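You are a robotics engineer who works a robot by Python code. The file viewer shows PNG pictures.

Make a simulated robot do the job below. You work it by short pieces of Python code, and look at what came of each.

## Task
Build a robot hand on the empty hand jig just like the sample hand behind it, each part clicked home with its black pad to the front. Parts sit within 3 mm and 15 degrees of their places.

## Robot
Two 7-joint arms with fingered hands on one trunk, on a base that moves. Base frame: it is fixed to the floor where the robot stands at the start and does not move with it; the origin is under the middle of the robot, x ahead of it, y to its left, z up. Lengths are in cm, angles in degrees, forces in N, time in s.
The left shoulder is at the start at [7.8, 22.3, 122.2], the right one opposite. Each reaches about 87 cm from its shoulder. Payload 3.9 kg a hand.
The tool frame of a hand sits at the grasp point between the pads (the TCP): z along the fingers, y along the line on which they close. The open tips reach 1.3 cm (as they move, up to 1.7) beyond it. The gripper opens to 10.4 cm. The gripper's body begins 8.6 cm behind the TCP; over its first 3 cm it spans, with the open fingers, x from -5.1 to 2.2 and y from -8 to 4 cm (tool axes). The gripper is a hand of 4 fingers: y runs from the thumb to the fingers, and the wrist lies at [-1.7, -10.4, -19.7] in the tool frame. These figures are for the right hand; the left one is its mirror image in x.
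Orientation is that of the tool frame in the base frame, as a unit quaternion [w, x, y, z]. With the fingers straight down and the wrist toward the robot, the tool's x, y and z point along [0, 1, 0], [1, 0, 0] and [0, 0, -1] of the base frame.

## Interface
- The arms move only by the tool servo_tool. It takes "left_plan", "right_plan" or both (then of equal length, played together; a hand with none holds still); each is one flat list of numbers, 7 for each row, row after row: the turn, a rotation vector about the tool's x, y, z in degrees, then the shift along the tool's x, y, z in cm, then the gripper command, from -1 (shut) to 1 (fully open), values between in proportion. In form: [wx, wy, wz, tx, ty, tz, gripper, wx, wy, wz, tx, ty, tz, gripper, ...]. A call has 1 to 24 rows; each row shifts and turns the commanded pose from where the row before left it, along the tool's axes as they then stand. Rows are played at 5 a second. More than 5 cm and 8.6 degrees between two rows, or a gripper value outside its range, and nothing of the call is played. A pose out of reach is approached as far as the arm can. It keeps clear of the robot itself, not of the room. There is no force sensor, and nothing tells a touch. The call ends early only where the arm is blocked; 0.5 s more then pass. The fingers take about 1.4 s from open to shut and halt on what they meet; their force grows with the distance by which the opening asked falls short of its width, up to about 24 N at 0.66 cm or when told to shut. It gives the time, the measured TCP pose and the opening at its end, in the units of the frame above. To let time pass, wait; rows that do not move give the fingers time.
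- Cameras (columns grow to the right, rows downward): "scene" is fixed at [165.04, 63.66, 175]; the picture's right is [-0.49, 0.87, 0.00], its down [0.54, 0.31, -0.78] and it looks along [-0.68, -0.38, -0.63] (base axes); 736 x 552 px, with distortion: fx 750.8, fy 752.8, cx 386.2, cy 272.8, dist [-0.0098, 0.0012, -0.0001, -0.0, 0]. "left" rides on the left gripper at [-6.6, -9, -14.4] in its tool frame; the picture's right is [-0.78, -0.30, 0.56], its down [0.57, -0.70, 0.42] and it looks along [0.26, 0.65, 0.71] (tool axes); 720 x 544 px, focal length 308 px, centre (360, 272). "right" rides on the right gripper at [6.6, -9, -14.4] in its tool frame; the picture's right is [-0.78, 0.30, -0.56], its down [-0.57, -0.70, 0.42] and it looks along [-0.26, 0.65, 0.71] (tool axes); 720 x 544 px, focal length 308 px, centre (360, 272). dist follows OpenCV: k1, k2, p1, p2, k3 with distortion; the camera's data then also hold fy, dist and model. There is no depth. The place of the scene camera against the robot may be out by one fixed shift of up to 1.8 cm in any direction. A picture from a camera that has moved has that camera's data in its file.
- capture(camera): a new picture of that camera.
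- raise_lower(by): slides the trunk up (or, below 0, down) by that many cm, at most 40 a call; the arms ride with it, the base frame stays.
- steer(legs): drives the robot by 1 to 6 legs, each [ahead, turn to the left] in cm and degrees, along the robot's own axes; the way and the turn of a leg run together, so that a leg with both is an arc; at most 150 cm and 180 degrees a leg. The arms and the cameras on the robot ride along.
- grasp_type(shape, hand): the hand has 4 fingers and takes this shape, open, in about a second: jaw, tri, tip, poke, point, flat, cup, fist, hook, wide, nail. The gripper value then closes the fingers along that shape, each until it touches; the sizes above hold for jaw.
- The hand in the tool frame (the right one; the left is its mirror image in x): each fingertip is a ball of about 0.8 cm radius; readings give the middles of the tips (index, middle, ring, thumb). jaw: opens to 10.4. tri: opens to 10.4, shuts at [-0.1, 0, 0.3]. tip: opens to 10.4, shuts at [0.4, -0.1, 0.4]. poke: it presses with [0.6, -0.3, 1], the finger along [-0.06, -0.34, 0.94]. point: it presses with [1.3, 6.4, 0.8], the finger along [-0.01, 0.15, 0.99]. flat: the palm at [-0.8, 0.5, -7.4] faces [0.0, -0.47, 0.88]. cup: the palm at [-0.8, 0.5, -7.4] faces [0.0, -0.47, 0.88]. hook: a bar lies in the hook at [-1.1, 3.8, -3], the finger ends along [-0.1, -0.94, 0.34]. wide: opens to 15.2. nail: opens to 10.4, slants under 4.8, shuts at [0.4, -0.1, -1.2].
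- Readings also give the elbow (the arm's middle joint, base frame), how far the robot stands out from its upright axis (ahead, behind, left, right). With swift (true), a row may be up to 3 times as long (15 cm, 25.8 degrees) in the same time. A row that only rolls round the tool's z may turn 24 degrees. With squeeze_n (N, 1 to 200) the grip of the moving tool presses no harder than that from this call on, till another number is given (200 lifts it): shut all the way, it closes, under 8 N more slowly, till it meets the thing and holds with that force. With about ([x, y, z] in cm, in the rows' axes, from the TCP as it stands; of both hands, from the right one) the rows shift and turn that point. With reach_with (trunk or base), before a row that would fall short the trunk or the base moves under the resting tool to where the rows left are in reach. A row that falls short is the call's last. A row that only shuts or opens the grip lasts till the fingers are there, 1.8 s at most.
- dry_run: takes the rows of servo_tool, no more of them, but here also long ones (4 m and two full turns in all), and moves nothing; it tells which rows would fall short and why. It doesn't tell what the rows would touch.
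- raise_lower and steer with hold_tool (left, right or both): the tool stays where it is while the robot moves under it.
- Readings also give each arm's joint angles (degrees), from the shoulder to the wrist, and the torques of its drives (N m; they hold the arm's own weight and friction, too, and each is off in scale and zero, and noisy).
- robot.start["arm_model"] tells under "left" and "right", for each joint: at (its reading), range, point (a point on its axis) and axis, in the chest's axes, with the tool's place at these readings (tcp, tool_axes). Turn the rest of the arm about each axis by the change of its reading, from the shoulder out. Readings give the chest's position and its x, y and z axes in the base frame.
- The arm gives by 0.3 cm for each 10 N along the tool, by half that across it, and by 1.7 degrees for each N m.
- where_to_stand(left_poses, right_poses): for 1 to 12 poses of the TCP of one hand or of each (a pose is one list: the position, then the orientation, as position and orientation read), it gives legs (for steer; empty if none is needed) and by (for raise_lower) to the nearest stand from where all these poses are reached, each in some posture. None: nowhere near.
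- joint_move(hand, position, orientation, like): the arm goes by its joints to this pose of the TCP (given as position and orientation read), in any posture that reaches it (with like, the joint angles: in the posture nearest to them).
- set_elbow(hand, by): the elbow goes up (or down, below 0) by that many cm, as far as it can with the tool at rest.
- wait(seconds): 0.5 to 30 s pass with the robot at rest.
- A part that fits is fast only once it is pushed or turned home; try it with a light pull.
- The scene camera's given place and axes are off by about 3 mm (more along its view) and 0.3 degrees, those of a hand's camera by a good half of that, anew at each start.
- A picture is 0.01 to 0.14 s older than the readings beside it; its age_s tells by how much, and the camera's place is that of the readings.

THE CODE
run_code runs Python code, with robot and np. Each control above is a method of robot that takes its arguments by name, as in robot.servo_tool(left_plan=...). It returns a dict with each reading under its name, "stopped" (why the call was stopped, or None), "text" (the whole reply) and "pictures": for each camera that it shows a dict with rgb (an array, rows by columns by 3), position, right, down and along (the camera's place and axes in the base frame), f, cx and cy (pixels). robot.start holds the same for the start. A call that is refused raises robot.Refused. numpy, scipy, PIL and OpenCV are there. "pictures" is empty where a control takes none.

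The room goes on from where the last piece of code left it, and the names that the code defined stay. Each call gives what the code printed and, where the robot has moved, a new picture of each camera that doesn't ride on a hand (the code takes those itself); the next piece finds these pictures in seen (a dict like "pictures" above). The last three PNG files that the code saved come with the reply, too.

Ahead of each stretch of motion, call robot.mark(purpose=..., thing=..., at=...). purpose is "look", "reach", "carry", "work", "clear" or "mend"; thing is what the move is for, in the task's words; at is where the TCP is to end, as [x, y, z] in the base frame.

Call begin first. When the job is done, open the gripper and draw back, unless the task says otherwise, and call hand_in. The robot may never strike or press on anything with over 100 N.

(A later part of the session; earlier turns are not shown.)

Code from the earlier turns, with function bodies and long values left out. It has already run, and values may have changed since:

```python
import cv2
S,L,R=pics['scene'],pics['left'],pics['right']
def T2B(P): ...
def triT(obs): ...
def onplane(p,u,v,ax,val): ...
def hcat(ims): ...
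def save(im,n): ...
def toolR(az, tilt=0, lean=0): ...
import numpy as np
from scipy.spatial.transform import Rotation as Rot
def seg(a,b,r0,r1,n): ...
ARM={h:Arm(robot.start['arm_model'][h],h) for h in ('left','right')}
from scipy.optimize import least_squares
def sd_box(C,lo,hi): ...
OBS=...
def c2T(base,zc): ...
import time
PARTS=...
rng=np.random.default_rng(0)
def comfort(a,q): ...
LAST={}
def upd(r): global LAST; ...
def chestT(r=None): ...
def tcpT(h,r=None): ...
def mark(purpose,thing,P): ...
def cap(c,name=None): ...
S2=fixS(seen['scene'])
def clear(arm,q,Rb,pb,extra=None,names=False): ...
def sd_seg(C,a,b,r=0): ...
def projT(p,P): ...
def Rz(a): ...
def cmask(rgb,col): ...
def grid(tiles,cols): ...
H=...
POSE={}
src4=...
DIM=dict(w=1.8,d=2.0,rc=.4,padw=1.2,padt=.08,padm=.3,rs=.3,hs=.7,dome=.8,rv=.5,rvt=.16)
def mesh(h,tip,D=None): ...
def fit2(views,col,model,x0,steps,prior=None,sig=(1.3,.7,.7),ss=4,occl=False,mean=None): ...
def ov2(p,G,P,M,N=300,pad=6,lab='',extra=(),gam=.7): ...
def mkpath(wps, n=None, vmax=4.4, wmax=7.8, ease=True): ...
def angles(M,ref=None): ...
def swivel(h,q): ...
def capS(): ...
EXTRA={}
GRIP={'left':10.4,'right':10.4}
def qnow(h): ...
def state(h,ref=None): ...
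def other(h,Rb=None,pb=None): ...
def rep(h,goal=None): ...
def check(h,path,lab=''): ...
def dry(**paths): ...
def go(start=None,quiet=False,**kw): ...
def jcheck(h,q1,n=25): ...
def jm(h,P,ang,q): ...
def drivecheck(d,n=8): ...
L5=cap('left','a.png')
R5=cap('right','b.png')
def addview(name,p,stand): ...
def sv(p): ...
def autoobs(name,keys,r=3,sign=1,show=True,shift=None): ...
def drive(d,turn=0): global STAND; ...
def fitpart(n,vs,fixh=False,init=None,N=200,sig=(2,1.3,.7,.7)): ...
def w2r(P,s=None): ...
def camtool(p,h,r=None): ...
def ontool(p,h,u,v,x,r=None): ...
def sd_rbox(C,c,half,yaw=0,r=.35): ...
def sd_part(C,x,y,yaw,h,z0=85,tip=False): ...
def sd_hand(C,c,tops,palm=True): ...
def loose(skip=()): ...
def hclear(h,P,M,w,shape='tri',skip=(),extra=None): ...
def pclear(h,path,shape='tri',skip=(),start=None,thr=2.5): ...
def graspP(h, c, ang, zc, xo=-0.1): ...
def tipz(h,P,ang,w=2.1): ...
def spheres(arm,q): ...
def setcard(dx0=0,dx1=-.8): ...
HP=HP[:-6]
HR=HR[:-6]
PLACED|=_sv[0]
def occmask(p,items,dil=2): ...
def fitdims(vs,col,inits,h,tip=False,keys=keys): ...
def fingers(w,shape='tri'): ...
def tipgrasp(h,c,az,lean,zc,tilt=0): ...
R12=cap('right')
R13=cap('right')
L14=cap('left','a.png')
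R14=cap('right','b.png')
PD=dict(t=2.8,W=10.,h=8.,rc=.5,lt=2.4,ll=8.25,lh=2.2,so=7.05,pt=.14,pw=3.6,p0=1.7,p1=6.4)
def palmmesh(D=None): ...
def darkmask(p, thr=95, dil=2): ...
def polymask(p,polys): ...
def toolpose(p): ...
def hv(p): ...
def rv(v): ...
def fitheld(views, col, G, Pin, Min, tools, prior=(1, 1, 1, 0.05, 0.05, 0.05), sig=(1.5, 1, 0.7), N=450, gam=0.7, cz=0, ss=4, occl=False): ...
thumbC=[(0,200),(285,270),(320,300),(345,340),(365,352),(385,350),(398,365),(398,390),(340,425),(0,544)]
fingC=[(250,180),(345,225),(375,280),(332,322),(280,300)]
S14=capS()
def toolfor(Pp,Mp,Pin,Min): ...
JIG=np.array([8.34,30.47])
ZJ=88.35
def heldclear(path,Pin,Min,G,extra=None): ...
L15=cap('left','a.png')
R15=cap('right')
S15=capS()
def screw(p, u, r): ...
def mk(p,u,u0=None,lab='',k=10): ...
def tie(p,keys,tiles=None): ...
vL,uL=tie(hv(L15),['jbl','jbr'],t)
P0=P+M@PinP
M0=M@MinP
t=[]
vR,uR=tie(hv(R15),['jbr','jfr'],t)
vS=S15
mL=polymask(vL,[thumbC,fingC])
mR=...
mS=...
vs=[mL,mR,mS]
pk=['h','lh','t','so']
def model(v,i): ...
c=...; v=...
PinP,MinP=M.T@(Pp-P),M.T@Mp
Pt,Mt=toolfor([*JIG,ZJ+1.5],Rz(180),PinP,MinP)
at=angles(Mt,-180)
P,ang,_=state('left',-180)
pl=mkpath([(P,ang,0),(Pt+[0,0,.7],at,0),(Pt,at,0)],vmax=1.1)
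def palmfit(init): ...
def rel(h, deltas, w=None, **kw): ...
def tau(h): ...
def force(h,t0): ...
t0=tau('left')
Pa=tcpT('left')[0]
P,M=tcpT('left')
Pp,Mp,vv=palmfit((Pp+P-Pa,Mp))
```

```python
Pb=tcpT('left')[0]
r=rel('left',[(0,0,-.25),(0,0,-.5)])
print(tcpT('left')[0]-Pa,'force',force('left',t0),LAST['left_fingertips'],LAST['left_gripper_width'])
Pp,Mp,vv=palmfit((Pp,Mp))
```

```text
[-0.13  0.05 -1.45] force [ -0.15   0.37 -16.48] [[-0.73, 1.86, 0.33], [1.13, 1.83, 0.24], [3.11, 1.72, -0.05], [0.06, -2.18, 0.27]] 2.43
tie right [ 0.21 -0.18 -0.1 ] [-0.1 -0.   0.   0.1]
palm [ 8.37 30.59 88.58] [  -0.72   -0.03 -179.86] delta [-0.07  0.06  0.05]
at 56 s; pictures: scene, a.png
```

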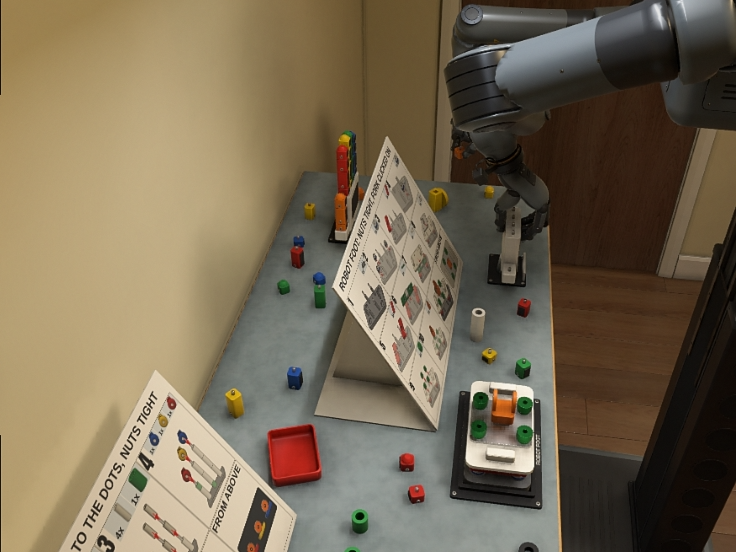

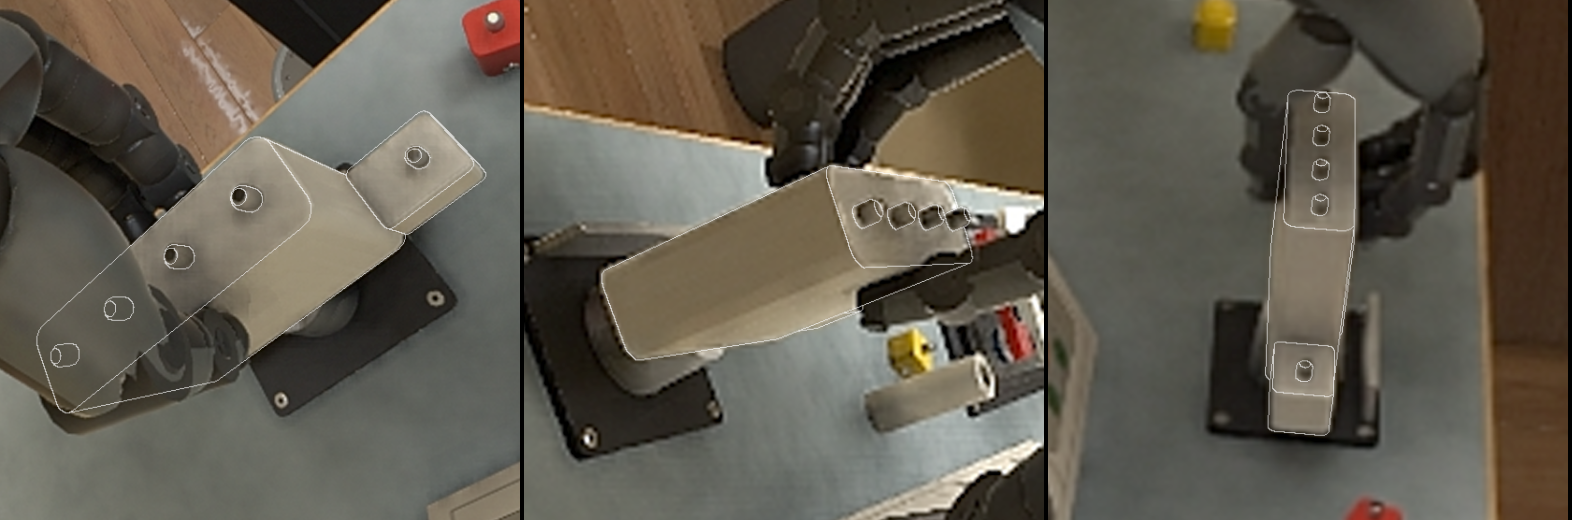

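```python
def colmask(p,dil=2):
    m=np.zeros(p['rgb'].shape[:2],bool)
    for c in 'RYGBO': m|=cmask(p['rgb'],c)>.5
    hs=cv2.cvtColor(p['rgb'],cv2.COLOR_RGB2HSV); m&=hs[...,1]>125
    q=dict(p); q['occ']=cv2.dilate(cv2.morphologyEx(m.astype(np.uint8),cv2.MORPH_CLOSE,np.ones((9,9))),np.ones((2*dil+1,2*dil+1))).astype(float); return q
vs=[colmask(hv(R14)),colmask(sv(R5)),colmask(sv(L))]
pk=['h','p0','p1','pw']
def model(v,i):
    D=dict(PD); D.update({k:round(float(x),4) for k,x in zip(pk,v[3:7])}); return palmmesh(D),v[:3]+v[7+3*i:10+3*i],Rz(180)
v,c=fit2(vs,None,model,[40.85,21.96,88.4,7.85,1.7,6.4,3.6]+[0]*9,[.04]*16,prior=[0]*7+[8]*9,sig=(1.5,1,.7),ss=3); print(v)
save(hcat([ov2(p,*model(v,i),N=520,gam=.8) for i,p in enumerate(vs)]),'a.png')
for n,a,b,c_ in [('B0',(218,192.4),(369,488),(435.5,514)),('B1',(223,179.8),(383,494),(453.5,516)),('B2',(234.4,150),(415.5,505.5),(493.5,521)),('B3',(243.2,126),(440.5,513.5),(522.5,523.5))]:
    print(n,triT([(sv(R),*screw(R,a,4)),(sv(R5),*screw(R5,b,3.5)),(hv(R14),*screw(R14,c_,4))]))
```

```text
[40.96 22.08 88.5   7.46  1.95  6.41  3.35 -0.04  0.06 -0.03 -0.02  0.05 -0.01  0.06 -0.11  0.04]
B0 (array([40.9 , 17.29, 97.09]), [0.04, 0.04, 0.03])
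B1 (array([40.91, 17.29, 98.68]), [0.03, 0.02, 0.02])
B2 (array([ 40.9 ,  17.27, 102.04]), [0.04, 0.03, 0.03])
B3 (array([ 40.9 ,  17.27, 104.26]), [0.02, 0.03, 0.02])
at 56 s; pictures: a.png
```

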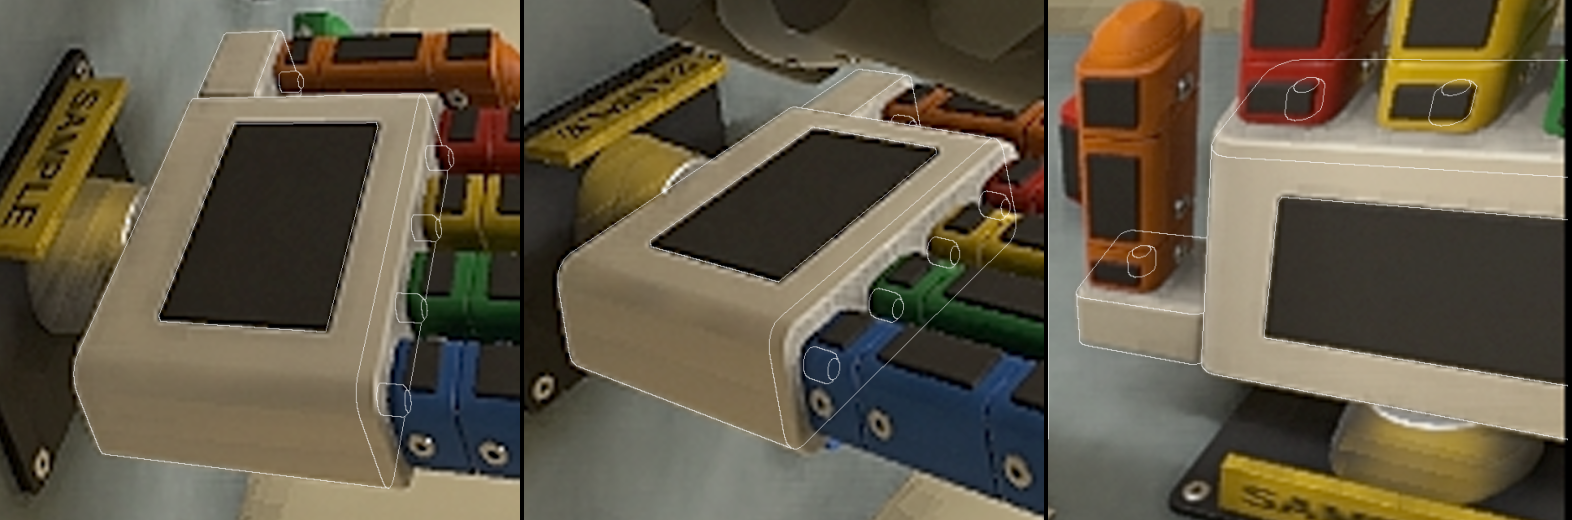

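```python
PD.update(h=7.95,p0=1.95,p1=6.4,pw=3.35); ZJ=88.5; H['B1']=3.35
r=rel('left',[(0,0,.4),(0,0,.8),(0,0,1.2)])
print(tcpT('left')[0]-Pa,'force',force('left',t0),LAST['left_fingertips'],LAST['left_gripper_width'])
Pp,Mp,vv=palmfit((Pp,Mp))
```

```text
[-0.07  0.15 -1.25] force [0.6  5.08 9.05] [[-0.74, 1.83, 0.41], [1.09, 1.88, 0.32], [3.11, 1.72, -0.05], [0.06, -2.18, 0.27]] 2.34
tie right [ 0.19 -0.12 -0.05] [-0.   0.1 -0.   0. ]
palm [ 8.35 30.59 88.51] [  -0.63   -0.14 -179.82] delta [-0.02  0.01 -0.07]
at 57 s; pictures: scene, a.png
```

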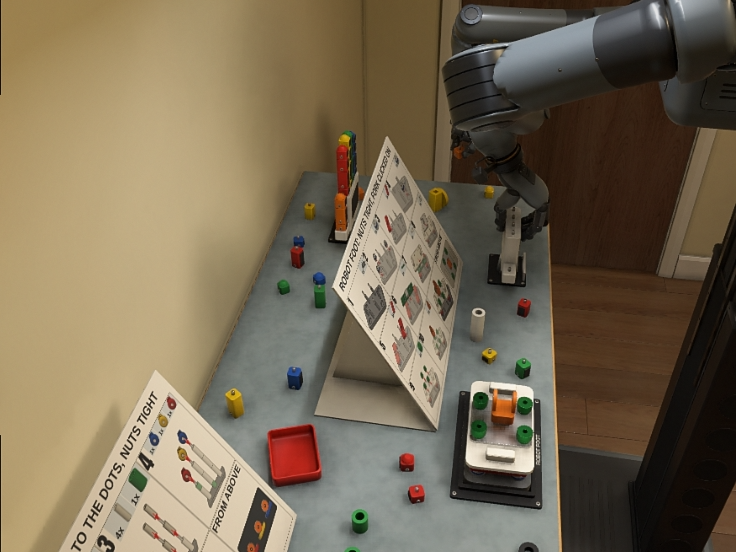

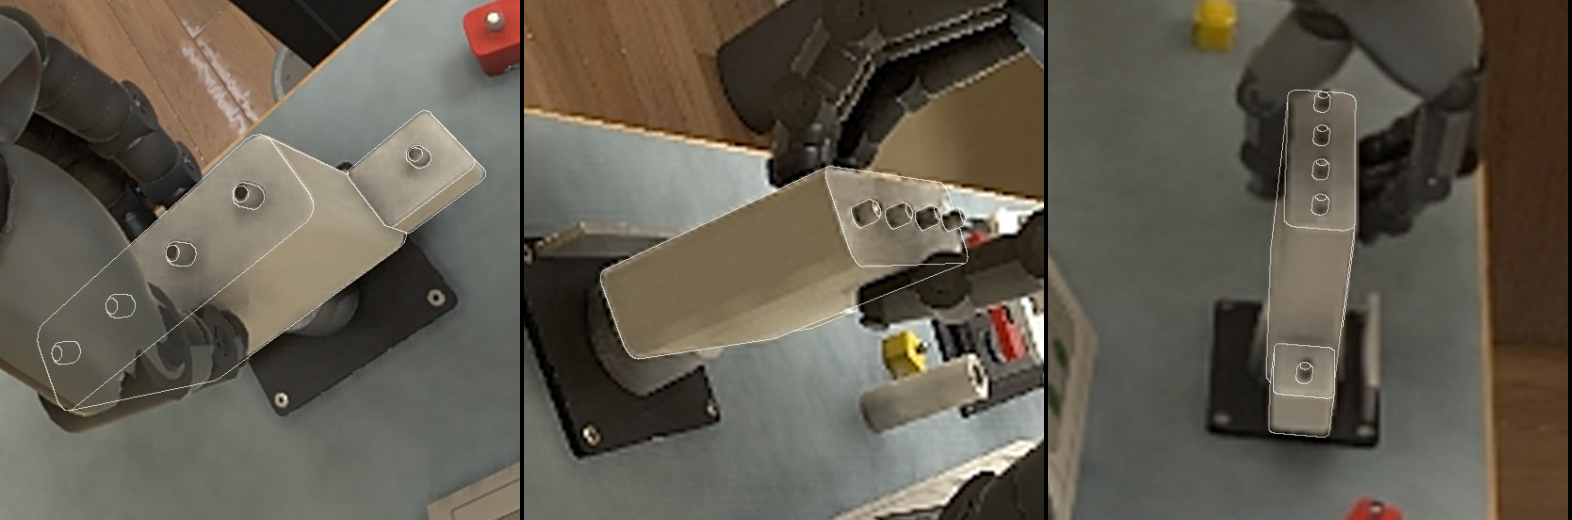

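```python
PALM=np.array([8.35,30.52]); TOPS=dict(R=0,Y=0,G=0,B=0,O=0)
EXTRA['built']=lambda C:np.minimum(sd_hand(C,PALM,{k:(v-.2 if v else 0) for k,v in TOPS.items()}) if False else sd_hand(C-[0,0,.2],PALM,TOPS),np.minimum(sd_box(C,[4.8,26,85],[11.9,35,85.6]),sd_box(C,[4.8,27,85],[5.4,34,87.5])))
OBS['sample']=lambda C:np.minimum(sd_hand(C-[0,0,.2],(40.9,22.0),dict(R=10.2,Y=11.1,G=10.5,B=9.1,O=7.8)),np.minimum(sd_box(C,[37.3,17.5,85],[44.4,26.5,85.6]),sd_box(C,[37.6,18.8,85],[38.2,25.2,87.4])))
tiles=[]
for n,vs in {'R0':[hv(L14),sv(S2)],'R3':[hv(L14),sv(S2)],'Y0':[hv(L14),sv(L5),sv(S2)],'G2':[hv(L14),sv(L5),sv(S2)],'R2':[hv(L15),sv(R5),sv(S2)],'Y3':[hv(R14),sv(R5)],'O1':[sv(R5),hv(L15)]}.items():
    v,tl=fitpart(n,vs,N=180); tiles+=tl; PARTS[n]=(*v[:3],PARTS[n][3]); POSE[n]=v[:4]
save(grid(tiles,9),'a.png')
p=hv(L14); print('tube',onplane(p,662,421,2,91),onplane(S2,*(478,311.5),2,91),'foot',[onplane(p,u/2,v/2,2,93.3).round(1) for u,v in [(850,1020),(1050,938)]])
print('foot h',triT([(p,491,501),(sv(S2),480,397)]),triT([(p,454.5,516),(sv(S2),478.5,425.5)]),'tube',triT([(p,662.7,421),(sv(S2),478,311.5)]))
```

```text
R0 [19.76 83.45 20.52  1.6 ] dev 0.09 10.8
R3 [21.74 78.4   7.84  1.73] dev 0.09 14.4
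Y0 [10.89 54.79 51.93  1.71] dev 0.23 31.7
G2 [  5.33  57.4  129.86   2.78] dev 0.22 29.8
R2 [ 5.24 42.37 66.44  2.63] dev 0.05 32.9
Y3 [ 12.81   4.41 -89.97   1.94] dev 0.13 239.1
O1 [  6.91   3.8  -77.56   3.62] dev 0.02 129.1
tube [13.12 49.81 91.  ] [13.25 50.21 91.  ] foot [array([13.8, 78.4, 93.3]), array([14. , 63.9, 93.3])]
foot h (array([12.02, 70.02, 92.07]), [0.02, 0.02]) (array([11.92, 75.45, 92.14]), [0.03, 0.03]) tube (array([13.16, 49.78, 90.88]), [0.08, 0.08])
at 57 s; pictures: a.png
```

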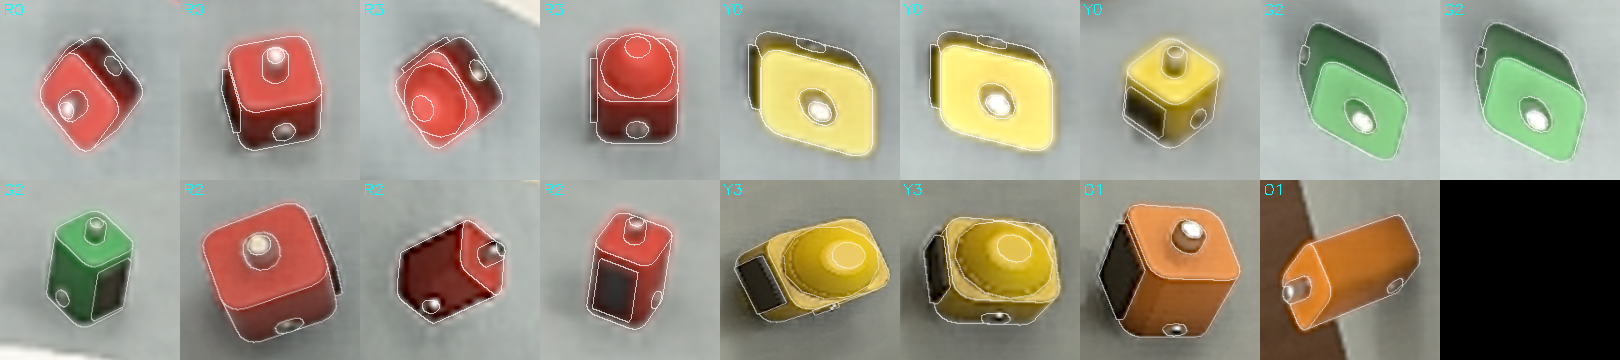

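```python
H.update(O1=3.6,R1=3.8,Y1=4.2,G1=4.0,B1=3.35,R2=2.6,Y2=2.9,G2=2.75,B2=2.22,R3=1.7,Y3=1.9,G3=1.75,B3=1.5,O3=2.05)
OBS['foot']=lambda C:np.min([sd_box(C,[2.5,62.8,85],[15.6,83.4,86.6]),sd_box(C,[4.2,64.3,85],[13.9,81.8,90.9]),sd_box(C,[4.6,68.6,85],[13.4,76.9,92.4]),sd_box(C,[7,70.5,85],[11,75,96.5])],0)
OBS['tubes']=lambda C:np.min([sd_seg(C,[27,25.2,85],[27,25.2,90],1.35),sd_seg(C,[13.15,49.8,85],[13.15,49.8,90],1.35),sd_box(C,[21.3,7.5,85],[26,12,89.7]),sd_seg(C,[26.5,89.3,85],[26.5,89.3,87],1.4),sd_box(C,[19,94,85],[28,112,91])],0)
OBS['rods']=lambda C:sd_box(C,[6,114,85],[15,133,116])
PLACED.add('O0')
def grasp(h,n,o,tilt,lean,da=0):
    x,y,pad=PARTS[n][:3]; ang=(pad+o+da,tilt,lean); hh=H[n]
    c=np.array([x,y])+(.07*np.array([np.cos(np.radians(pad)),np.sin(np.radians(pad))]) if o in (0,180) else 0)
    P=graspP(h,c,ang,86); tz=tipz(h,P,ang)-85; lo=max(.95,min(hh-1.6,1.9)); up=lo-tz.min()
    if tz.max()+up>hh-.45: up=max(.95-tz.min(),hh-.45-tz.max())
    return P+[0,0,up],ang,tz+up
def search3(n,h,base,zc=146,opts=(180,0),ns=40,top=1):
    a=ARM[h]; Rb,pb=c2T(base,zc); cs=[]
    for o in opts:
        for t in (-6,0,6,12,18):
            for l in (-35,-25,-15,-8,0,8,15,25,35):
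                P,ang,tz=grasp(h,n,o,t,l)
                if tz.max()>H[n]-.12: continue
                M=toolR(*ang); p=(P-pb)@Rb; Mc=Rb.T@M
                if np.linalg.norm(p+Mc@np.array([-1.68*a.m,-10.45,-19.65])-np.array([7.5,-22.3*a.m,0]))>62.5: continue
                D=hclear(h,P,M,3.6,skip=[n]); D.pop('table'); c=min(D.values())
                if c>.2: cs.append((o,t,l,p,Mc,c))
    if not cs: return ''
    ids=np.repeat(np.arange(len(cs)),ns); q=rng.uniform([-20,0,-110,20,-160,-100,-160],[120,110,90,120,160,100,160],(len(ids),7))
    q,e=a.ik(np.array([cs[i][3] for i in ids]),np.array([cs[i][4] for i in ids]),q,n=18,marg=8); ok=e<.15
    if not ok.any(): return ''
    q=q[ok]; ids=ids[ok]; c=clear(a,q,Rb,pb,EXTRA); ch=np.array([cs[i][5] for i in ids]); sw=swivel(h,q)
    s=np.minimum(np.minimum(c+.5,ch*1.5),2.5)-np.array([abs(cs[i][1])*.06+abs(cs[i][2])*.025 for i in ids])+np.minimum(comfort(a,q),25)*.02-np.abs(sw-50)*.003
    out={}
    for k in np.argsort(-s):
        key=(cs[ids[k]][0],'-' if q[k,5]<0 else '+')
        if key not in out and c[k]>0: out[key]=f'{key[0]}{key[1]} t{cs[ids[k]][1]} l{cs[ids[k]][2]} a{c[k]:.1f} h{ch[k]:.1f} sw{sw[k]:.0f} c{comfort(a,q[k]):.0f}'
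    return ' | '.join(out.values())
Fs=(-1,41,-2); Ns=(-20.6,41.6,-2); t0_=time.time()
for n in ['B0','B1','R1','Y1','G1','Y2','G3','B3','O3','G0']:
    for h in ('right','left'):
        s=search3(n,h,Fs,opts=(180,0,90,-90) if n in('B0','B1') else (180,0))
        if s: print(n,h[0],s)
print(time.time()-t0_)
```

```text
B0 r 90+ t0 l0 a1.1 h1.0 sw109 c34 | 90- t6 l0 a0.5 h0.6 sw83 c22
B0 l 90- t0 l15 a1.8 h1.4 sw94 c29 | 90+ t0 l8 a1.7 h1.2 sw72 c29
B1 r 180+ t18 l25 a1.6 h1.8 sw99 c8 | -90+ t-6 l-25 a0.4 h0.5 sw108 c10
B1 l 90+ t0 l0 a4.0 h3.6 sw60 c50 | -90+ t0 l0 a3.5 h3.1 sw96 c25 | 90- t0 l0 a2.4 h3.6 sw99 c57 | 0- t6 l8 a1.9 h1.6 sw75 c21 | 0+ t6 l15 a2.2 h2.0 sw73 c28 | -90- t0 l15 a1.7 h2.8 sw144 c8 | 180+ t12 l-25 a2.4 h2.4 sw23 c24 | 180- t12 l-25 a2.3 h2.4 sw149 c26
R1 r 180+ t0 l-15 a2.6 h2.3 sw113 c25 | 0- t18 l-15 a1.5 h1.6 sw46 c41 | 180- t12 l-8 a1.3 h1.3 sw135 c8 | 0+ t18 l-15 a1.4 h1.6 sw118 c22
R1 l 180+ t0 l0 a2.5 h2.2 sw137 c17 | 180- t0 l-8 a2.1 h2.0 sw125 c8
Y1 l 0+ t0 l8 a1.9 h1.9 sw61 c55 | 0- t0 l8 a1.9 h1.9 sw95 c63 | 180+ t18 l-25 a2.1 h1.8 sw85 c19 | 180- t18 l-25 a2.0 h1.8 sw133 c19
G1 r 180- t0 l0 a2.3 h1.9 sw85 c45 | 180+ t12 l0 a2.8 h2.3 sw95 c38 | 0+ t6 l0 a2.3 h1.5 sw83 c15 | 0- t18 l-15 a1.1 h1.1 sw78 c21
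G1 l 180+ t0 l0 a3.6 h1.8 sw90 c26 | 0- t0 l-8 a2.4 h1.6 sw110 c45 | 0+ t0 l0 a2.7 h1.6 sw137 c18 | 180- t0 l15 a0.1 h0.6 sw57 c13
Y2 r 180+ t0 l-8 a2.5 h2.5 sw42 c43 | 180- t0 l-8 a2.5 h2.5 sw61 c58
G3 r 0+ t0 l0 a2.7 h2.5 sw93 c13 | 180- t6 l-15 a0.6 h0.7 sw54 c34 | 180+ t6 l-15 a0.4 h0.7 sw78 c27
G3 l 0+ t0 l8 a1.8 h1.8 sw105 c17 | 0- t0 l8 a1.8 h1.8 sw121 c17
B3 r 0+ t0 l0 a0.5 h0.6 sw108 c26 | 180- t0 l0 a0.6 h0.3 sw55 c34 | 180+ t0 l0 a0.0 h0.3 sw80 c23
B3 l 0+ t-6 l-8 a2.5 h0.8 sw99 c19 | 0- t-6 l0 a1.4 h0.8 sw126 c10
O3 r 180- t0 l-8 a2.2 h2.2 sw48 c28 | 180+ t0 l-8 a2.2 h2.2 sw40 c25 | 0- t0 l25 a2.9 h2.9 sw50 c41 | 0+ t-6 l25 a2.7 h2.7 sw45 c10
G0 r 0- t6 l0 a2.7 h0.3 sw36 c36 | 180+ t-6 l0 a2.8 h0.2 sw51 c30 | 180- t-6 l0 a2.8 h0.2 sw45 c27 | 0+ t6 l0 a2.7 h0.3 sw126 c25
6.329728841781616
at 57 s; pictures: none, as the robot has not moved
```

```python
for n in ['R0','Y0','O1','R2','G2','B2','R3','Y3','G0']:
    for h in ('right','left'):
        s=search3(n,h,Ns)
        if s: print(n,h[0],s)
```

```text
R0 l 0- t6 l0 a1.4 h1.0 sw47 c46 | 0+ t6 l0 a1.4 h1.0 sw64 c11 | 180+ t0 l-8 a3.3 h0.2 sw79 c22 | 180- t0 l-8 a1.1 h0.2 sw83 c22
Y0 r 0- t0 l-15 a3.2 h1.2 sw63 c31 | 0+ t6 l0 a2.4 h0.6 sw77 c8
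Y0 l 0- t0 l0 a2.1 h1.8 sw27 c25 | 0+ t0 l0 a2.1 h1.8 sw-11 c25 | 180- t0 l15 a1.5 h0.5 sw49 c42 | 180+ t0 l15 a1.5 h0.5 sw49 c48
O1 r 0- t0 l0 a4.1 h3.3 sw41 c38 | 180+ t0 l0 a4.1 h2.9 sw62 c32 | 180- t0 l0 a4.1 h2.9 sw45 c23 | 0+ t0 l0 a4.1 h3.3 sw10 c11
R2 r 180+ t0 l8 a3.3 h1.7 sw66 c17 | 180- t0 l8 a3.3 h1.7 sw42 c8 | 0- t0 l-25 a3.2 h1.9 sw29 c50 | 0+ t0 l-35 a3.0 h2.6 sw28 c20
R2 l 0+ t0 l-8 a2.5 h2.4 sw85 c24 | 0- t0 l-8 a2.5 h2.4 sw82 c15 | 180+ t0 l35 a3.0 h1.9 sw50 c53 | 180- t0 l35 a3.0 h1.9 sw49 c44
G2 r 0+ t0 l-15 a3.4 h1.6 sw45 c33 | 0- t0 l-15 a3.4 h1.6 sw42 c35 | 180+ t0 l25 a3.3 h1.6 sw22 c12 | 180- t0 l25 a3.3 h1.6 sw7 c8
G2 l 0+ t0 l-8 a3.5 h1.6 sw76 c24 | 0- t0 l-15 a3.5 h1.7 sw86 c28 | 180+ t0 l35 a3.2 h1.7 sw41 c28 | 180- t0 l35 a3.2 h1.7 sw33 c46
B2 r 180- t6 l-8 a2.6 h1.7 sw49 c33 | 180+ t6 l-8 a2.6 h1.7 sw52 c26 | 0- t12 l8 a2.1 h1.5 sw42 c52 | 0+ t12 l8 a2.1 h1.5 sw142 c22
R3 l 0- t0 l0 a2.3 h2.3 sw54 c47 | 180+ t0 l0 a2.2 h1.8 sw82 c24 | 0+ t0 l0 a2.3 h2.3 sw23 c18
Y3 r 180- t0 l0 a3.1 h3.9 sw51 c35 | 180+ t0 l0 a3.2 h3.9 sw64 c42 | 0- t0 l-8 a3.2 h1.8 sw49 c24 | 0+ t0 l-8 a3.2 h1.8 sw114 c29
G0 r 0- t6 l0 a2.7 h0.3 sw55 c41 | 0+ t6 l0 a2.7 h0.3 sw112 c38
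at 57 s; pictures: none, as the robot has not moved
```

```python
def fingermask(p,h,w,shape='tri',grow=.15,only=None):
    Ph,Mh=p['tool'] if 'tool' in p and p['cam']==h else tcpT(h); fp,fr=fingers(w,shape); C=Ph+(fp*[ARM[h].m,1,1])@Mh.T; m=np.zeros(p['rgb'].shape[:2],np.uint8)
    if only is not None: C,fr=C[only],fr[only]
    for c,k in zip(C,fr):
        u=projT(p,c); cv2.circle(m,(int(round(u[0])),int(round(u[1]))),int((k+grow)*p['f']/((T2B(c)-p['position'])@p['along'])+1),1,-1)
    q=dict(p); q['occ']=np.maximum(m.astype(float),p.get('occ',0)); return q
thumbR=[(331,352),(336,344),(345,339),(357,337),(362,341),(370,334),(385,310),(460,310),(460,420),(331,420)]
v12=hv(R12); P,M=v12['tool']; Pin=M.T@(np.array([40.9,13.8,85.05])-P); Min=M.T@Rz(-45)
Rn=vv[1]; vs=[polymask(hv(R13),[thumbR]),polymask(hv(Rn),[thumbR])]
(PinO,MinO),v,tl=fitheld(vs,'O',mesh(1.6,False),Pin,Min,[p['tool'] for p in vs],cz=1.,prior=(2,2,2,.02,.02,.02),sig=(2,1.3,.8,.7),gam=.55); print(v)
fp=np.array(LAST['right_fingertips']); print('tips in part frame',(fp[[0,3]]-PinO)@MinO)
save(hcat(tl),'a.png')
for yaw in (180,172,188):
    Pt,Mt=toolfor([PALM[0],PALM[1]+7.07,90.5],Rz(yaw),PinO,MinO); print(Pt,angles(Mt),{k:round(x,2) for k,x in hclear('right',Pt,Mt,2.2,'tip').items() if x<3})
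```

```text
[ 0.11  0.18 -0.1   0.18  1.19 -2.12]
tips in part frame [[-1.36 -0.07  1.12]
 [ 1.73  0.23  0.97]]
[ 8.11 37.38 92.02] [-15.05 -14.53 -29.86] {'built': -0.25}
[ 8.08 37.42 92.02] [-23.05 -14.53 -29.86] {'built': -0.29}
[ 8.14 37.35 92.02] [ -7.05 -14.53 -29.86] {'built': -0.19}
at 57 s; pictures: a.png
```

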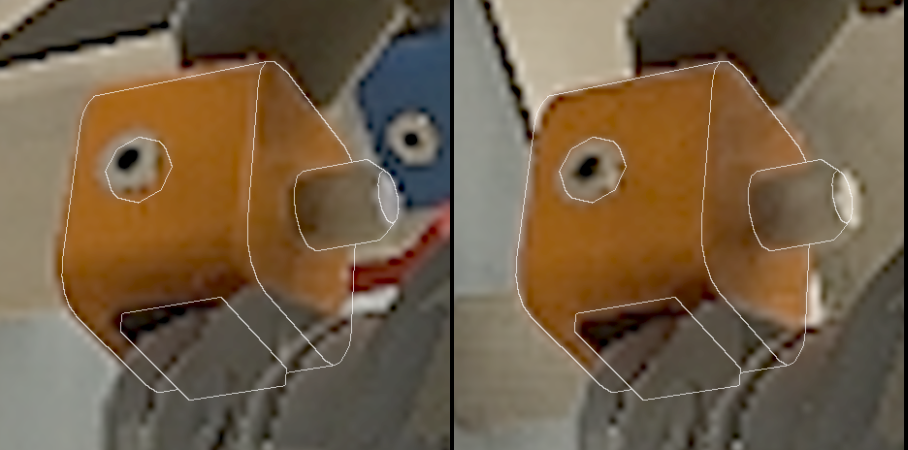

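```python
def curl(x,tip):
    # planar 3-link finger from the knuckle to the tip reading; equal bend at both outer joints (0.75 at the last)
    m=np.array([3.,-7.8]); Ls=[4.4,2.6,1.7]
    def pts(a): 
        th=np.cumsum([a[0],a[1],.75*a[1]]); return m+np.cumsum(np.array(Ls)[:,None]*np.c_[np.cos(th),np.sin(th)],0)
    s=least_squares(lambda a:pts(a)[-1]-tip,[1.8,1.5]); p=pts(s.x); return [np.r_[x,m]]+[np.r_[x,k] for k in p]
print(np.array(curl(-3.1,[-.37,-6.49])),np.array(curl(-3.1,[-.7,-5.4])),np.array(curl(1,[2.9,.42])))
def drawhand(p,h,box,s,r,pts):
    x0,y0,x1,y1=box; im=cv2.resize((255*(p['rgb'][y0:y1,x0:x1]/255.)**.45).astype(np.uint8),None,fx=s,fy=s,interpolation=cv2.INTER_CUBIC); im0=im.copy(); P,M=tcpT(h,r)
    for c in pts:
        c=P+M@c; u=projT(p,c); d=(T2B(c)-p['position'])@p['along']; cv2.circle(im,(int((u[0]-x0+.5)*s),int((u[1]-y0+.5)*s)),int(.95*p['f']/d*s),(0,255,0),1)
    return hcat([im0,im])
pts=curl(-3.2,[-.37,-6.49])+curl(-1.1,[-.18,-5.83])+curl(.9,[1.43,.37])
save(drawhand(S14,'right',(440,70,500,170),10,S14['read'],pts),'a.png')
```

```text
[[-3.1   3.   -7.8 ]
 [-3.1   1.6  -3.63]
 [-3.1  -0.71 -4.82]
 [-3.1  -0.37 -6.49]] [[-3.1   3.   -7.8 ]
 [-3.1   2.36 -3.45]
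 [-3.1  -0.22 -3.77]
 [-3.1  -0.7  -5.4 ]] [[ 1.    3.   -7.8 ]
 [ 1.    4.27 -3.59]
 [ 1.    3.78 -1.03]
 [ 1.    2.9   0.42]]
at 57 s; pictures: a.png
```

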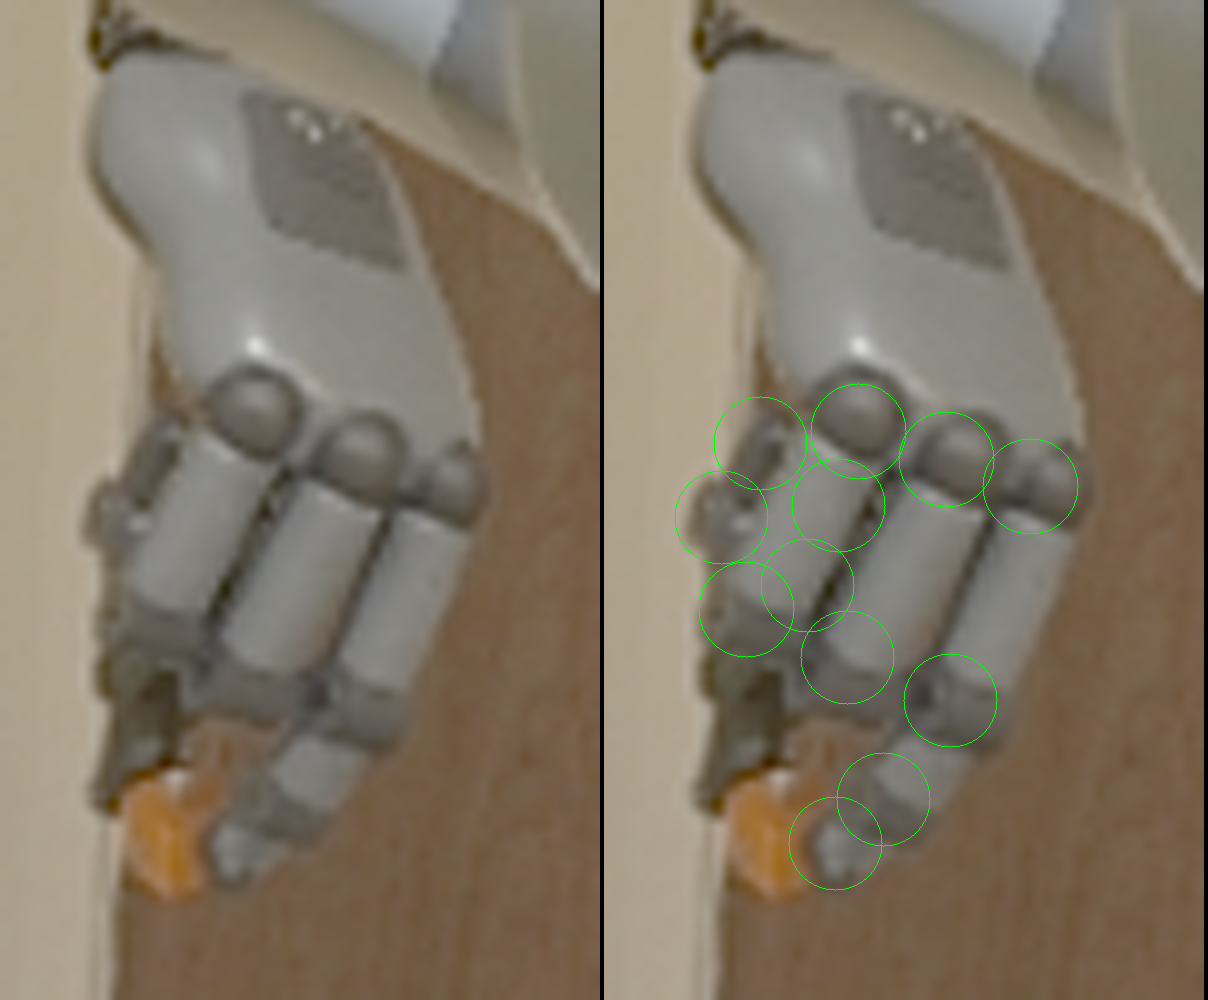

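```python
src7b=r'''
def fingers(w,shape='tri',shut=False):
    if shape=='tip': w=w-.4
    t=w/2+.8; out=[]
    def fing(xt,xm,ex,t=t):
        tip=[xt,t,.4]; dip=[xt+(xm-xt)*.2,t+1.25-.09*w+ex*.5,-.9-.06*w]; pip=[xt+(xm-xt)*.5,3.3+.28*w+ex,-3.4-.06*w]; mcp=[xm,3,-7.8]
        return seg(tip,dip,.8,.9,3)+seg(dip,pip,.9,1.0,4)[1:]+seg(pip,mcp,1.0,1.15,5)[1:]
    def curled(x,dz=0):
        a,b,c=([x,1.7,-3.45+dz],[x,-.7,-4.7+dz],[x,-.4,-6.4+dz]) if shut else ([x,2.35,-3.3+dz],[x,-.2,-3.7+dz],[x,-.7,-5.4+dz])
        return seg([x,3,-7.8],a,1.15,1.0,5)+seg(a,b,1.0,.9,3)+seg(b,c,.9,.8,3)
    out+=fing(.7+.045*w,1.2,0,t-(.3 if shape=='tip' else 0))
    out+=fing(-1.1,-1.1,.5) if shape!='tip' else curled(-1.1,.5)
    out+=fing(-3-.05*w,-3.6,0) if shape=='jaw' else curled(-3.2)
    t2=t+(.28 if shape=='tip' else 0); ip=[0,-(t2+.45),-1.6]; mc=[0,-(2.9+.2*w),-4.6]
    out+=seg([0,-t2,.33],ip,.85,1.05,3)+seg(ip,mc,1.05,1.4,4)[1:]+seg(mc,[0,-2.5,-8.5],1.4,2.0,4)[1:]
    return np.array([o[0] for o in out]),np.array([o[1] for o in out])
def hclear(h,P,M,w,shape='tri',skip=(),extra=None):
    m=np.array([ARM[h].m,1,1]); fp,fr=fingers(max(w,2),shape,w<2.25)
    hp=np.vstack([fp,HP[:14],HP[18:],[[-1.68,-10.45,-19.65]]])*m; r=np.r_[fr,HR[:14],HR[18:],4.3]
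    C=np.array(P)+hp@M.T
    return {k:float((f(C)-r).min()) for k,f in {**OBS,'loose':loose(skip),**EXTRA,**(extra or {})}.items()}
'''
open('mot3b.py','w').write(src7b); exec(src7b)
src4=src4.replace("so.append((xf(prism(circ(.25,8),0,D['rvt'],15,15),","so.append((xf(prism(circ(.27,10),0,D['rvt'],15,15,circ(.25,10))+[(14,atz(circ(.11,8),D['rvt']))],")
_D=dict(DIM); exec(src4); DIM.update(_D); DIM.update(rv=.6,rvt=.06)
Rn=cap('right'); vs=[polymask(hv(Rn),[thumbR])]
(PinO,MinO),v,tl=fitheld(vs,'O',mesh(1.6,False),PinO,MinO,[p['tool'] for p in vs],cz=1.,prior=(1,1,1,.01,.01,.01),sig=(1.3,.8,.7,.6),gam=.55,ss=6,N=600); print(v)
fp=np.array(LAST['right_fingertips']); print('tips in part frame',(fp[[0,3]]-PinO)@MinO)
save(hcat(tl),'a.png')
Pt,Mt=toolfor([PALM[0],PALM[1]+7.07,90.5],Rz(180),PinO,MinO); print(Pt,angles(Mt),{k:round(x,2) for k,x in hclear('right',Pt,Mt,2.2,'tip').items() if x<3})
C=Pt+fingers(2.2,'tip',True)[0]@Mt.T; d=EXTRA['built'](C)-fingers(2.2,'tip',True)[1]; print([(i,C[i].round(1),d[i].round(2)) for i in np.argsort(d)[:5]])
```

```text
[ 0.02 -0.07 -0.15 -0.49 -1.35  0.97]
tips in part frame [[-1.44  0.01  1.01]
 [ 1.65  0.36  0.88]]
[ 8.2  37.27 91.91] [-13.6  -13.33 -28.78] {'built': -0.24}
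[(np.int64(25), array([ 8.8, 36.1, 96.7]), np.float64(-0.24)), (np.int64(26), array([ 8.8, 36.1, 96.7]), np.float64(-0.24)), (np.int64(0), array([ 9.8, 37.6, 91.5]), np.float64(0.05)), (np.int64(32), array([ 6.3, 37.3, 91.2]), np.float64(0.18)), (np.int64(27), array([ 7.6, 36.6, 97. ]), np.float64(0.36))]
at 57 s; pictures: a.png
```

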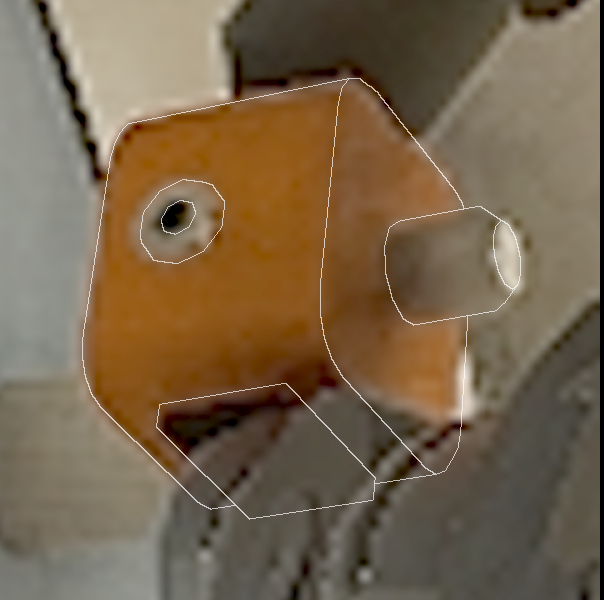

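```python
SHAPE={'left':'jaw','right':'tip'}
def fullcheck(h,path,skip=(),shape=None,held=None):
    check(h,path); c=pclear(h,path,shape or SHAPE[h],skip=skip,start=(*tcpT(h),max(GRIP[h],2.1)) ); print('   hand',c, ('held',heldclear(path,*held)) if held else '')
Pg,ag,tz=grasp('left','R0',0,5,0); print(Pg,ag,tz)
P,ang,_=state('left',-180)
p1=mkpath([(P,ang,2.4),(P+[0,0,-.3],ang,4.6),(P+[0,0,4],ang,5.2),(P+[0,7,12],ang+[25,-2,-2],5.2)],vmax=3.5,n=7)
fullcheck('left',p1)
pl=mkpath([(P+[0,0,-.3],ang,4.8),(P+[0,0,4.5],ang+[5,0,0],5.2),(P+[1,12,12],ang+[50,-3,-3],5.2),([14,68,108],(-40,6,0),5.2),(Pg+[-1,0,13],(8,5,0),5.2)],wmax=8.3)
fullcheck('left',pl); print(len(pl))
```

```text
[19.88 83.38 86.51] (np.float64(20.520864610780514), 5, 0) [0.95 0.97 1.34]
 left 7 rows; ik err 0.01 comfort 17.0 end q [  79.   40. -101.  127.   91.  -48.  -62.] sw 101.0 {'built': 2.5}
   hand {'built': -0.5} 
 left 25 rows; ik err 0.02 comfort 0.0 end q [  46.   99. -112.  109.  -25.  -20.  133.] sw 136.0 {'built': 3.4}
   hand {'built': -0.46} 
25
at 57 s; pictures: none, as the robot has not moved
```

```python
src10=r'''
from scipy.special import comb
def toolRs(A):
    A=np.asarray(A); return toolR(0)@Rot.from_euler('ZYX',np.c_[-A[...,0].ravel(),A[...,2].ravel(),A[...,1].ravel()],degrees=True).as_matrix().reshape(A.shape[:-1]+(3,3))
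def bez(C,t):
    n=C.shape[-2]-1; B=np.stack([comb(n,k)*t**k*(1-t)**(n-k) for k in range(n+1)],-1); return B@C
def resample(Y,W,vmax=4.6,wmax=8.2,slow0=.5,slow1=.4):
    Ms=toolRs(Y[:,3:6]); Rr=Rot.from_matrix(Ms)
    dl=np.maximum(np.linalg.norm(np.diff(Y[:,:3],axis=0),axis=1)/vmax,np.degrees((Rr[:-1].inv()*Rr[1:]).magnitude())/wmax)+1e-7; l=np.r_[0,np.cumsum(dl)]
    def prof(n):
        v=np.ones(n)
        if n>=3: v[0]=slow0; v[-1]=slow1
        if n>=6: v[1]=.85; v[-2]=.72
        return v
    m=1
    while prof(m).sum()<l[-1]: m+=1
    v=prof(m); s=np.cumsum(v)/v.sum()*l[-1]; Z=np.stack([np.interp(s,l,c) for c in np.c_[Y,W].T],1)
    return [(z[:3],toolR(*z[3:6]),z[6]) for z in Z]
def plan(h,goal,w1=None,start=None,q0=None,base=None,held=None,skip=(),up0=(0,0,1),up1=(0,0,1),swt=None,marg=2.5,gens=6,N=120,shape=None,oth=True,seed=0,wfrac=(.15,.7),via=None,verbose=True):
    a=ARM[h]; Rb,pb=base or chestT(); P1,A1=np.array(goal[0],float),np.array(goal[1],float)
    P0,A0,w0=start or state(h,ref=REFAZ.get(h)); q0=qnow(h) if q0 is None else q0; w1=w0 if w1 is None else w1; rg=np.random.default_rng(seed)
    t=np.linspace(0,1,33)[1:]; shape=shape or SHAPE[h]; m=np.array([a.m,1,1]); u0=np.array(up0,float);u1=np.array(up1,float)
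    wf=lambda t:w0+(w1-w0)*np.clip((t-wfrac[0])/(wfrac[1]-wfrac[0]),0,1)
    FP=[];FR=[]
    for w in wf(t):
        fp,fr=fingers(max(w,2),shape,w<2.25); fp=fp[::2]*m; fr=fr[::2]+.05
        if held is not None: fp=np.vstack([fp,held[0]]); fr=np.r_[fr,held[1]]
        FP.append(fp);FR.append(fr)
    FP=np.array(FP);FR=np.array(FR); ex={**EXTRA,**(other(h,Rb,pb) if oth is True else oth or {})}; lo=loose(skip)
    def ctrl(x):
        n=len(x); C=np.zeros((n,6,6)); C[:,0]=C[:,1]=np.r_[P0,A0]; C[:,4]=C[:,5]=np.r_[P1,A1]
        C[:,1,:3]+=np.abs(x[:,0:1])*u0; C[:,4,:3]+=np.abs(x[:,1:2])*u1
        C[:,2]=np.r_[P0,A0]*.67+np.r_[P1,A1]*.33+x[:,2:8]; C[:,3]=np.r_[P0,A0]*.33+np.r_[P1,A1]*.67+x[:,8:14]
        C[:,1,3:]+=np.clip(x[:,14:15],0,.3)*(A1-A0); C[:,4,3:]-=np.clip(x[:,15:16],0,.3)*(A1-A0); return C
    def ev(x,info=False):
        Y=bez(ctrl(x),t); Ms=toolRs(Y[...,3:]); n=len(x); q=np.tile(q0,(n,1)); qs=[];es=[]
        for k in range(len(t)):
            q,e=a.ik((Y[:,k,:3]-pb)@Rb,Rb.T@Ms[:,k],q,n=3,marg=0); qs.append(q);es.append(e)
        qs=np.stack(qs,1); tt,RR,_,_=a.fk(qs); err=np.linalg.norm(tt@Rb.T+pb-Y[...,:3],axis=-1)+5*np.linalg.norm(Rb@RR-Ms,axis=(-1,-2))
        ca=clear(a,qs[:,1::2],Rb,pb,ex)+.6
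        C=Y[:,:,None,:3]+FP[None]@np.swapaxes(Ms,-1,-2); d=np.min([OBS[k](C) for k in OBS if k not in('rods','card2')]+[f(C) for f in EXTRA.values()],0); low=C[...,2]<93.5
        if low.any(): d[low]=np.minimum(d[low],lo(C[low]))
        ch=(d-FR).min(-1); de=np.minimum(np.linalg.norm(Y[...,:3]-P0,axis=-1),np.linalg.norm(Y[...,:3]-P1,axis=-1))
        e0=np.where(np.linalg.norm(Y[...,:3]-P0,axis=-1)<np.linalg.norm(Y[...,:3]-P1,axis=-1),np.minimum(ch[:,:1],.3),np.minimum(ch[:,-1:],1.)); need=np.minimum(marg,e0+.22*de)
        Yf=np.concatenate([np.tile(np.r_[P0,A0],(n,1,1)),Y],1); dp=np.linalg.norm(np.diff(Yf[...,:3],axis=1),axis=-1); da=np.linalg.norm(np.diff(Yf[...,3:],axis=1),axis=-1)
        L=np.maximum(dp/4.6,da/8.2).sum(1)+dp.sum(1)/8+da.sum(1)/30; cf=comfort(a,qs)
        cost=L+20*np.maximum(need-ch,0).max(1)+3*np.maximum(need-ch,0).mean(1)*10+8*np.maximum(np.minimum(marg+.5,ca[:,-1:]+.22*de[:,1::2])-ca,0).max(1)+10*np.maximum(marg-ca[:,-1],0)+30*err.max(1)+1.0*np.maximum(np.minimum(9,comfort(a,q0))-cf,0).max(1)+.3*np.maximum(15-cf[:,-1],0)+.4*np.maximum(12-np.abs(qs[...,5]),0).max(1)
        if swt is not None: cost+=.25*np.maximum(np.abs(swivel(h,qs[:,-1])-swt)-5,0)
        if info: return dict(err=err.max().round(2),arm=(ca.min()-.6).round(1),hand=(ch-need).min().round(2),handmin=ch.min().round(2),comfort=cf.min().round(0),sw=swivel(h,qs[0,-1]).round(0),len=dp.sum().round(0)),qs[0,-1]
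        return cost
    D=np.linalg.norm(P1-P0); k=np.clip(D/40,.25,1)
    mu=np.array([8*k,8*k, 0,0,8*k,0,0,0, 0,0,8*k,0,0,0,.05,.05]); sd=np.array([4,4, 10,10,9,30,8,8, 10,10,9,30,8,8,.1,.1])*k; best=None
    if via is not None: mu[2:5]+=via[0]; mu[8:11]+=via[1]
    for g in range(gens):
        x=mu+sd*rg.standard_normal((N,16)); x[0]=mu
        if best is not None: x[1]=best[1]
        c=ev(x); o=np.argsort(c); best=(c[o[0]],x[o[0]]); el=x[o[:N//8]]; mu=el.mean(0); sd=.75*el.std(0)+.2*sd
    inf,q1=ev(best[1][None],True); tt=np.linspace(0,1,300); path=resample(bez(ctrl(best[1][None])[0],tt),wf(tt))
    if verbose: print('plan',h,len(path),'rows cost',round(best[0],1),{k:float(v) for k,v in inf.items()},q1.round(0))
    PLANQ[h]=q1; PLANI[h]=inf; return path
PLANQ={};PLANI={};REFAZ={}
def showpath(path,k=3): print(' > '.join(f"({P[0]:.0f},{P[1]:.0f},{P[2]:.0f}|{angles(M)[0]:.0f},{angles(M)[1]:.0f},{angles(M)[2]:.0f})" for P,M,w in path[::-1][::k][::-1]))
def okplan(h): i=PLANI[h]; return i['err']<.25 and i['arm']>1.0 and i['hand']>-.5 and i['comfort']>1
'''
open('plan.py','w').write(src10); exec(src10)
print(np.abs(toolRs(np.array([[30,8,-20.]]))[0]-toolR(30,8,-20)).max())
t0_=time.time(); P,ang,_=state('left',-180); s0=(P+[0,0,-.3],ang,5.0)
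for o,t_,l_,dz in [(0,5,0,0),(180,0,-8,-360),(180,-4,0,-360)]:
    Pg,ag,tz=grasp('left','R0',o,t_,l_); ag=np.array(ag)+[dz,0,0]
    print(o,{k:round(x,1) for k,x in hclear('left',Pg,toolR(*ag),3.6,skip=['R0']).items() if x<2.5})
    pl=plan('left',(Pg+[0,0,5],ag),start=s0,swt=60); showpath(pl); print(time.time()-t0_)
```

```text
1.1102230246251565e-16
0 {'table': 0.1, 'foot': 0.9, 'tubes': 2.2}
plan left 27 rows cost 43.7 {'err': 0.01, 'arm': 3.5, 'hand': 0.01, 'handmin': 0.73, 'comfort': 11.0, 'sw': 74.0, 'len': 63.0} [-22.  52. -22. 100.   8. -40.  62.]
(9,34,101|-167,8,7) > (10,41,103|-143,3,7) > (12,47,103|-118,0,6) > (13,54,102|-94,-2,6) > (14,61,101|-69,-3,5) > (16,68,100|-45,-3,4) > (17,75,99|-21,-1,3) > (19,81,96|4,3,1) > (20,83,92|21,5,0)
19.42436385154724
180 {'table': 0.1, 'foot': 0.3, 'loose': 1.7}
plan left 16 rows cost 41.6 {'err': 0.0, 'arm': 1.8, 'hand': 0.01, 'handmin': 0.68, 'comfort': 25.0, 'sw': 135.0, 'len': 62.0} [  55.   57. -102.   66.  116.  -75. -147.]
(8,31,97|178,11,7) > (11,40,102|-169,4,5) > (15,53,102|-158,-0,1) > (17,66,101|-154,-2,-3) > (19,78,98|-156,-1,-7) > (20,84,91|-159,0,-8)
33.97666811943054
180 {'table': 0.0, 'foot': 0.3, 'loose': 2.3}
plan left 15 rows cost 40.4 {'err': 0.02, 'arm': 3.1, 'hand': 0.04, 'handmin': 0.57, 'comfort': 13.0, 'sw': 136.0, 'len': 61.0} [  52.   55.  -97.   57.  122.  -80. -159.]
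(10,37,102|-172,5,5) > (14,50,103|-163,-0,3) > (17,63,101|-159,-3,2) > (19,76,97|-159,-4,1) > (20,84,91|-159,-4,0)
47.49584603309631
at 57 s; pictures: none, as the robot has not moved
```

```python
Pg,ag,tz=grasp('left','R0',0,5,0); ag=np.array(ag)
pl=plan('left',(Pg+[0,0,10],ag),w1=7,start=s0,swt=60,gens=5); showpath(pl)
assert okplan('left')
mark('clear','palm',P+[0,0,5])
r=go(left=[(P+[0,0,-.3],toolR(*ang),5.0)],quiet=True)
mark('reach','red knuckle',Pg)
r=go(left=pl)
r=upd(robot.grasp_type(shape='tri',hand='left')); SHAPE['left']='tri'; GRIP['left']=10.4
L16=cap('left','a.png'); S16=capS(); R16=cap('right')
vR,_=tie(hv(R16),['jbr','jfr']); vs=[vR,S16]
def model(v,i): return palmmesh(),np.r_[PALM,ZJ]+v[:3],rv(v[3:6])@Rz(180)
v,c=fit2(vs,None,model,np.zeros(6),[.04]*3+[.5]*3,prior=[0,3,0,0,0,0],sig=(1,.7)); print(v)
save(hcat([ov2(p,*model(v,i),N=450,pad=10,gam=.8) for i,p in enumerate(vs)]),'b.png')
```

```text
plan left 27 rows cost 43.5 {'err': 0.01, 'arm': 3.4, 'hand': 0.01, 'handmin': 0.59, 'comfort': 11.0, 'sw': 73.0, 'len': 59.0} [-26.  54. -15. 110.  13. -46.  58.]
(9,35,100|-165,7,8) > (10,41,102|-140,2,9) > (12,49,102|-116,-1,9) > (13,56,102|-92,-3,8) > (15,64,101|-68,-3,6) > (16,70,100|-44,-2,5) > (18,76,100|-20,-0,3) > (19,81,99|4,3,1) > (20,83,97|21,5,0)
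left P[19.91 83.57 96.41] ang[20.6  5.1 -0.1] w6.9 sw72 q[-26.  53. -14. 110.  13. -46.  57.] zc145.7 {} err[ 0.03  0.19 -0.1 ] [-0.2  0.   0.1]
tie right [ 0.19 -0.08 -0.06] [-0.1 -0.   0.   0.1]
[-0.04 -0.04 -0.02 -0.09  0.31  0.39]
at 67 s; pictures: scene, a.png, b.png
```

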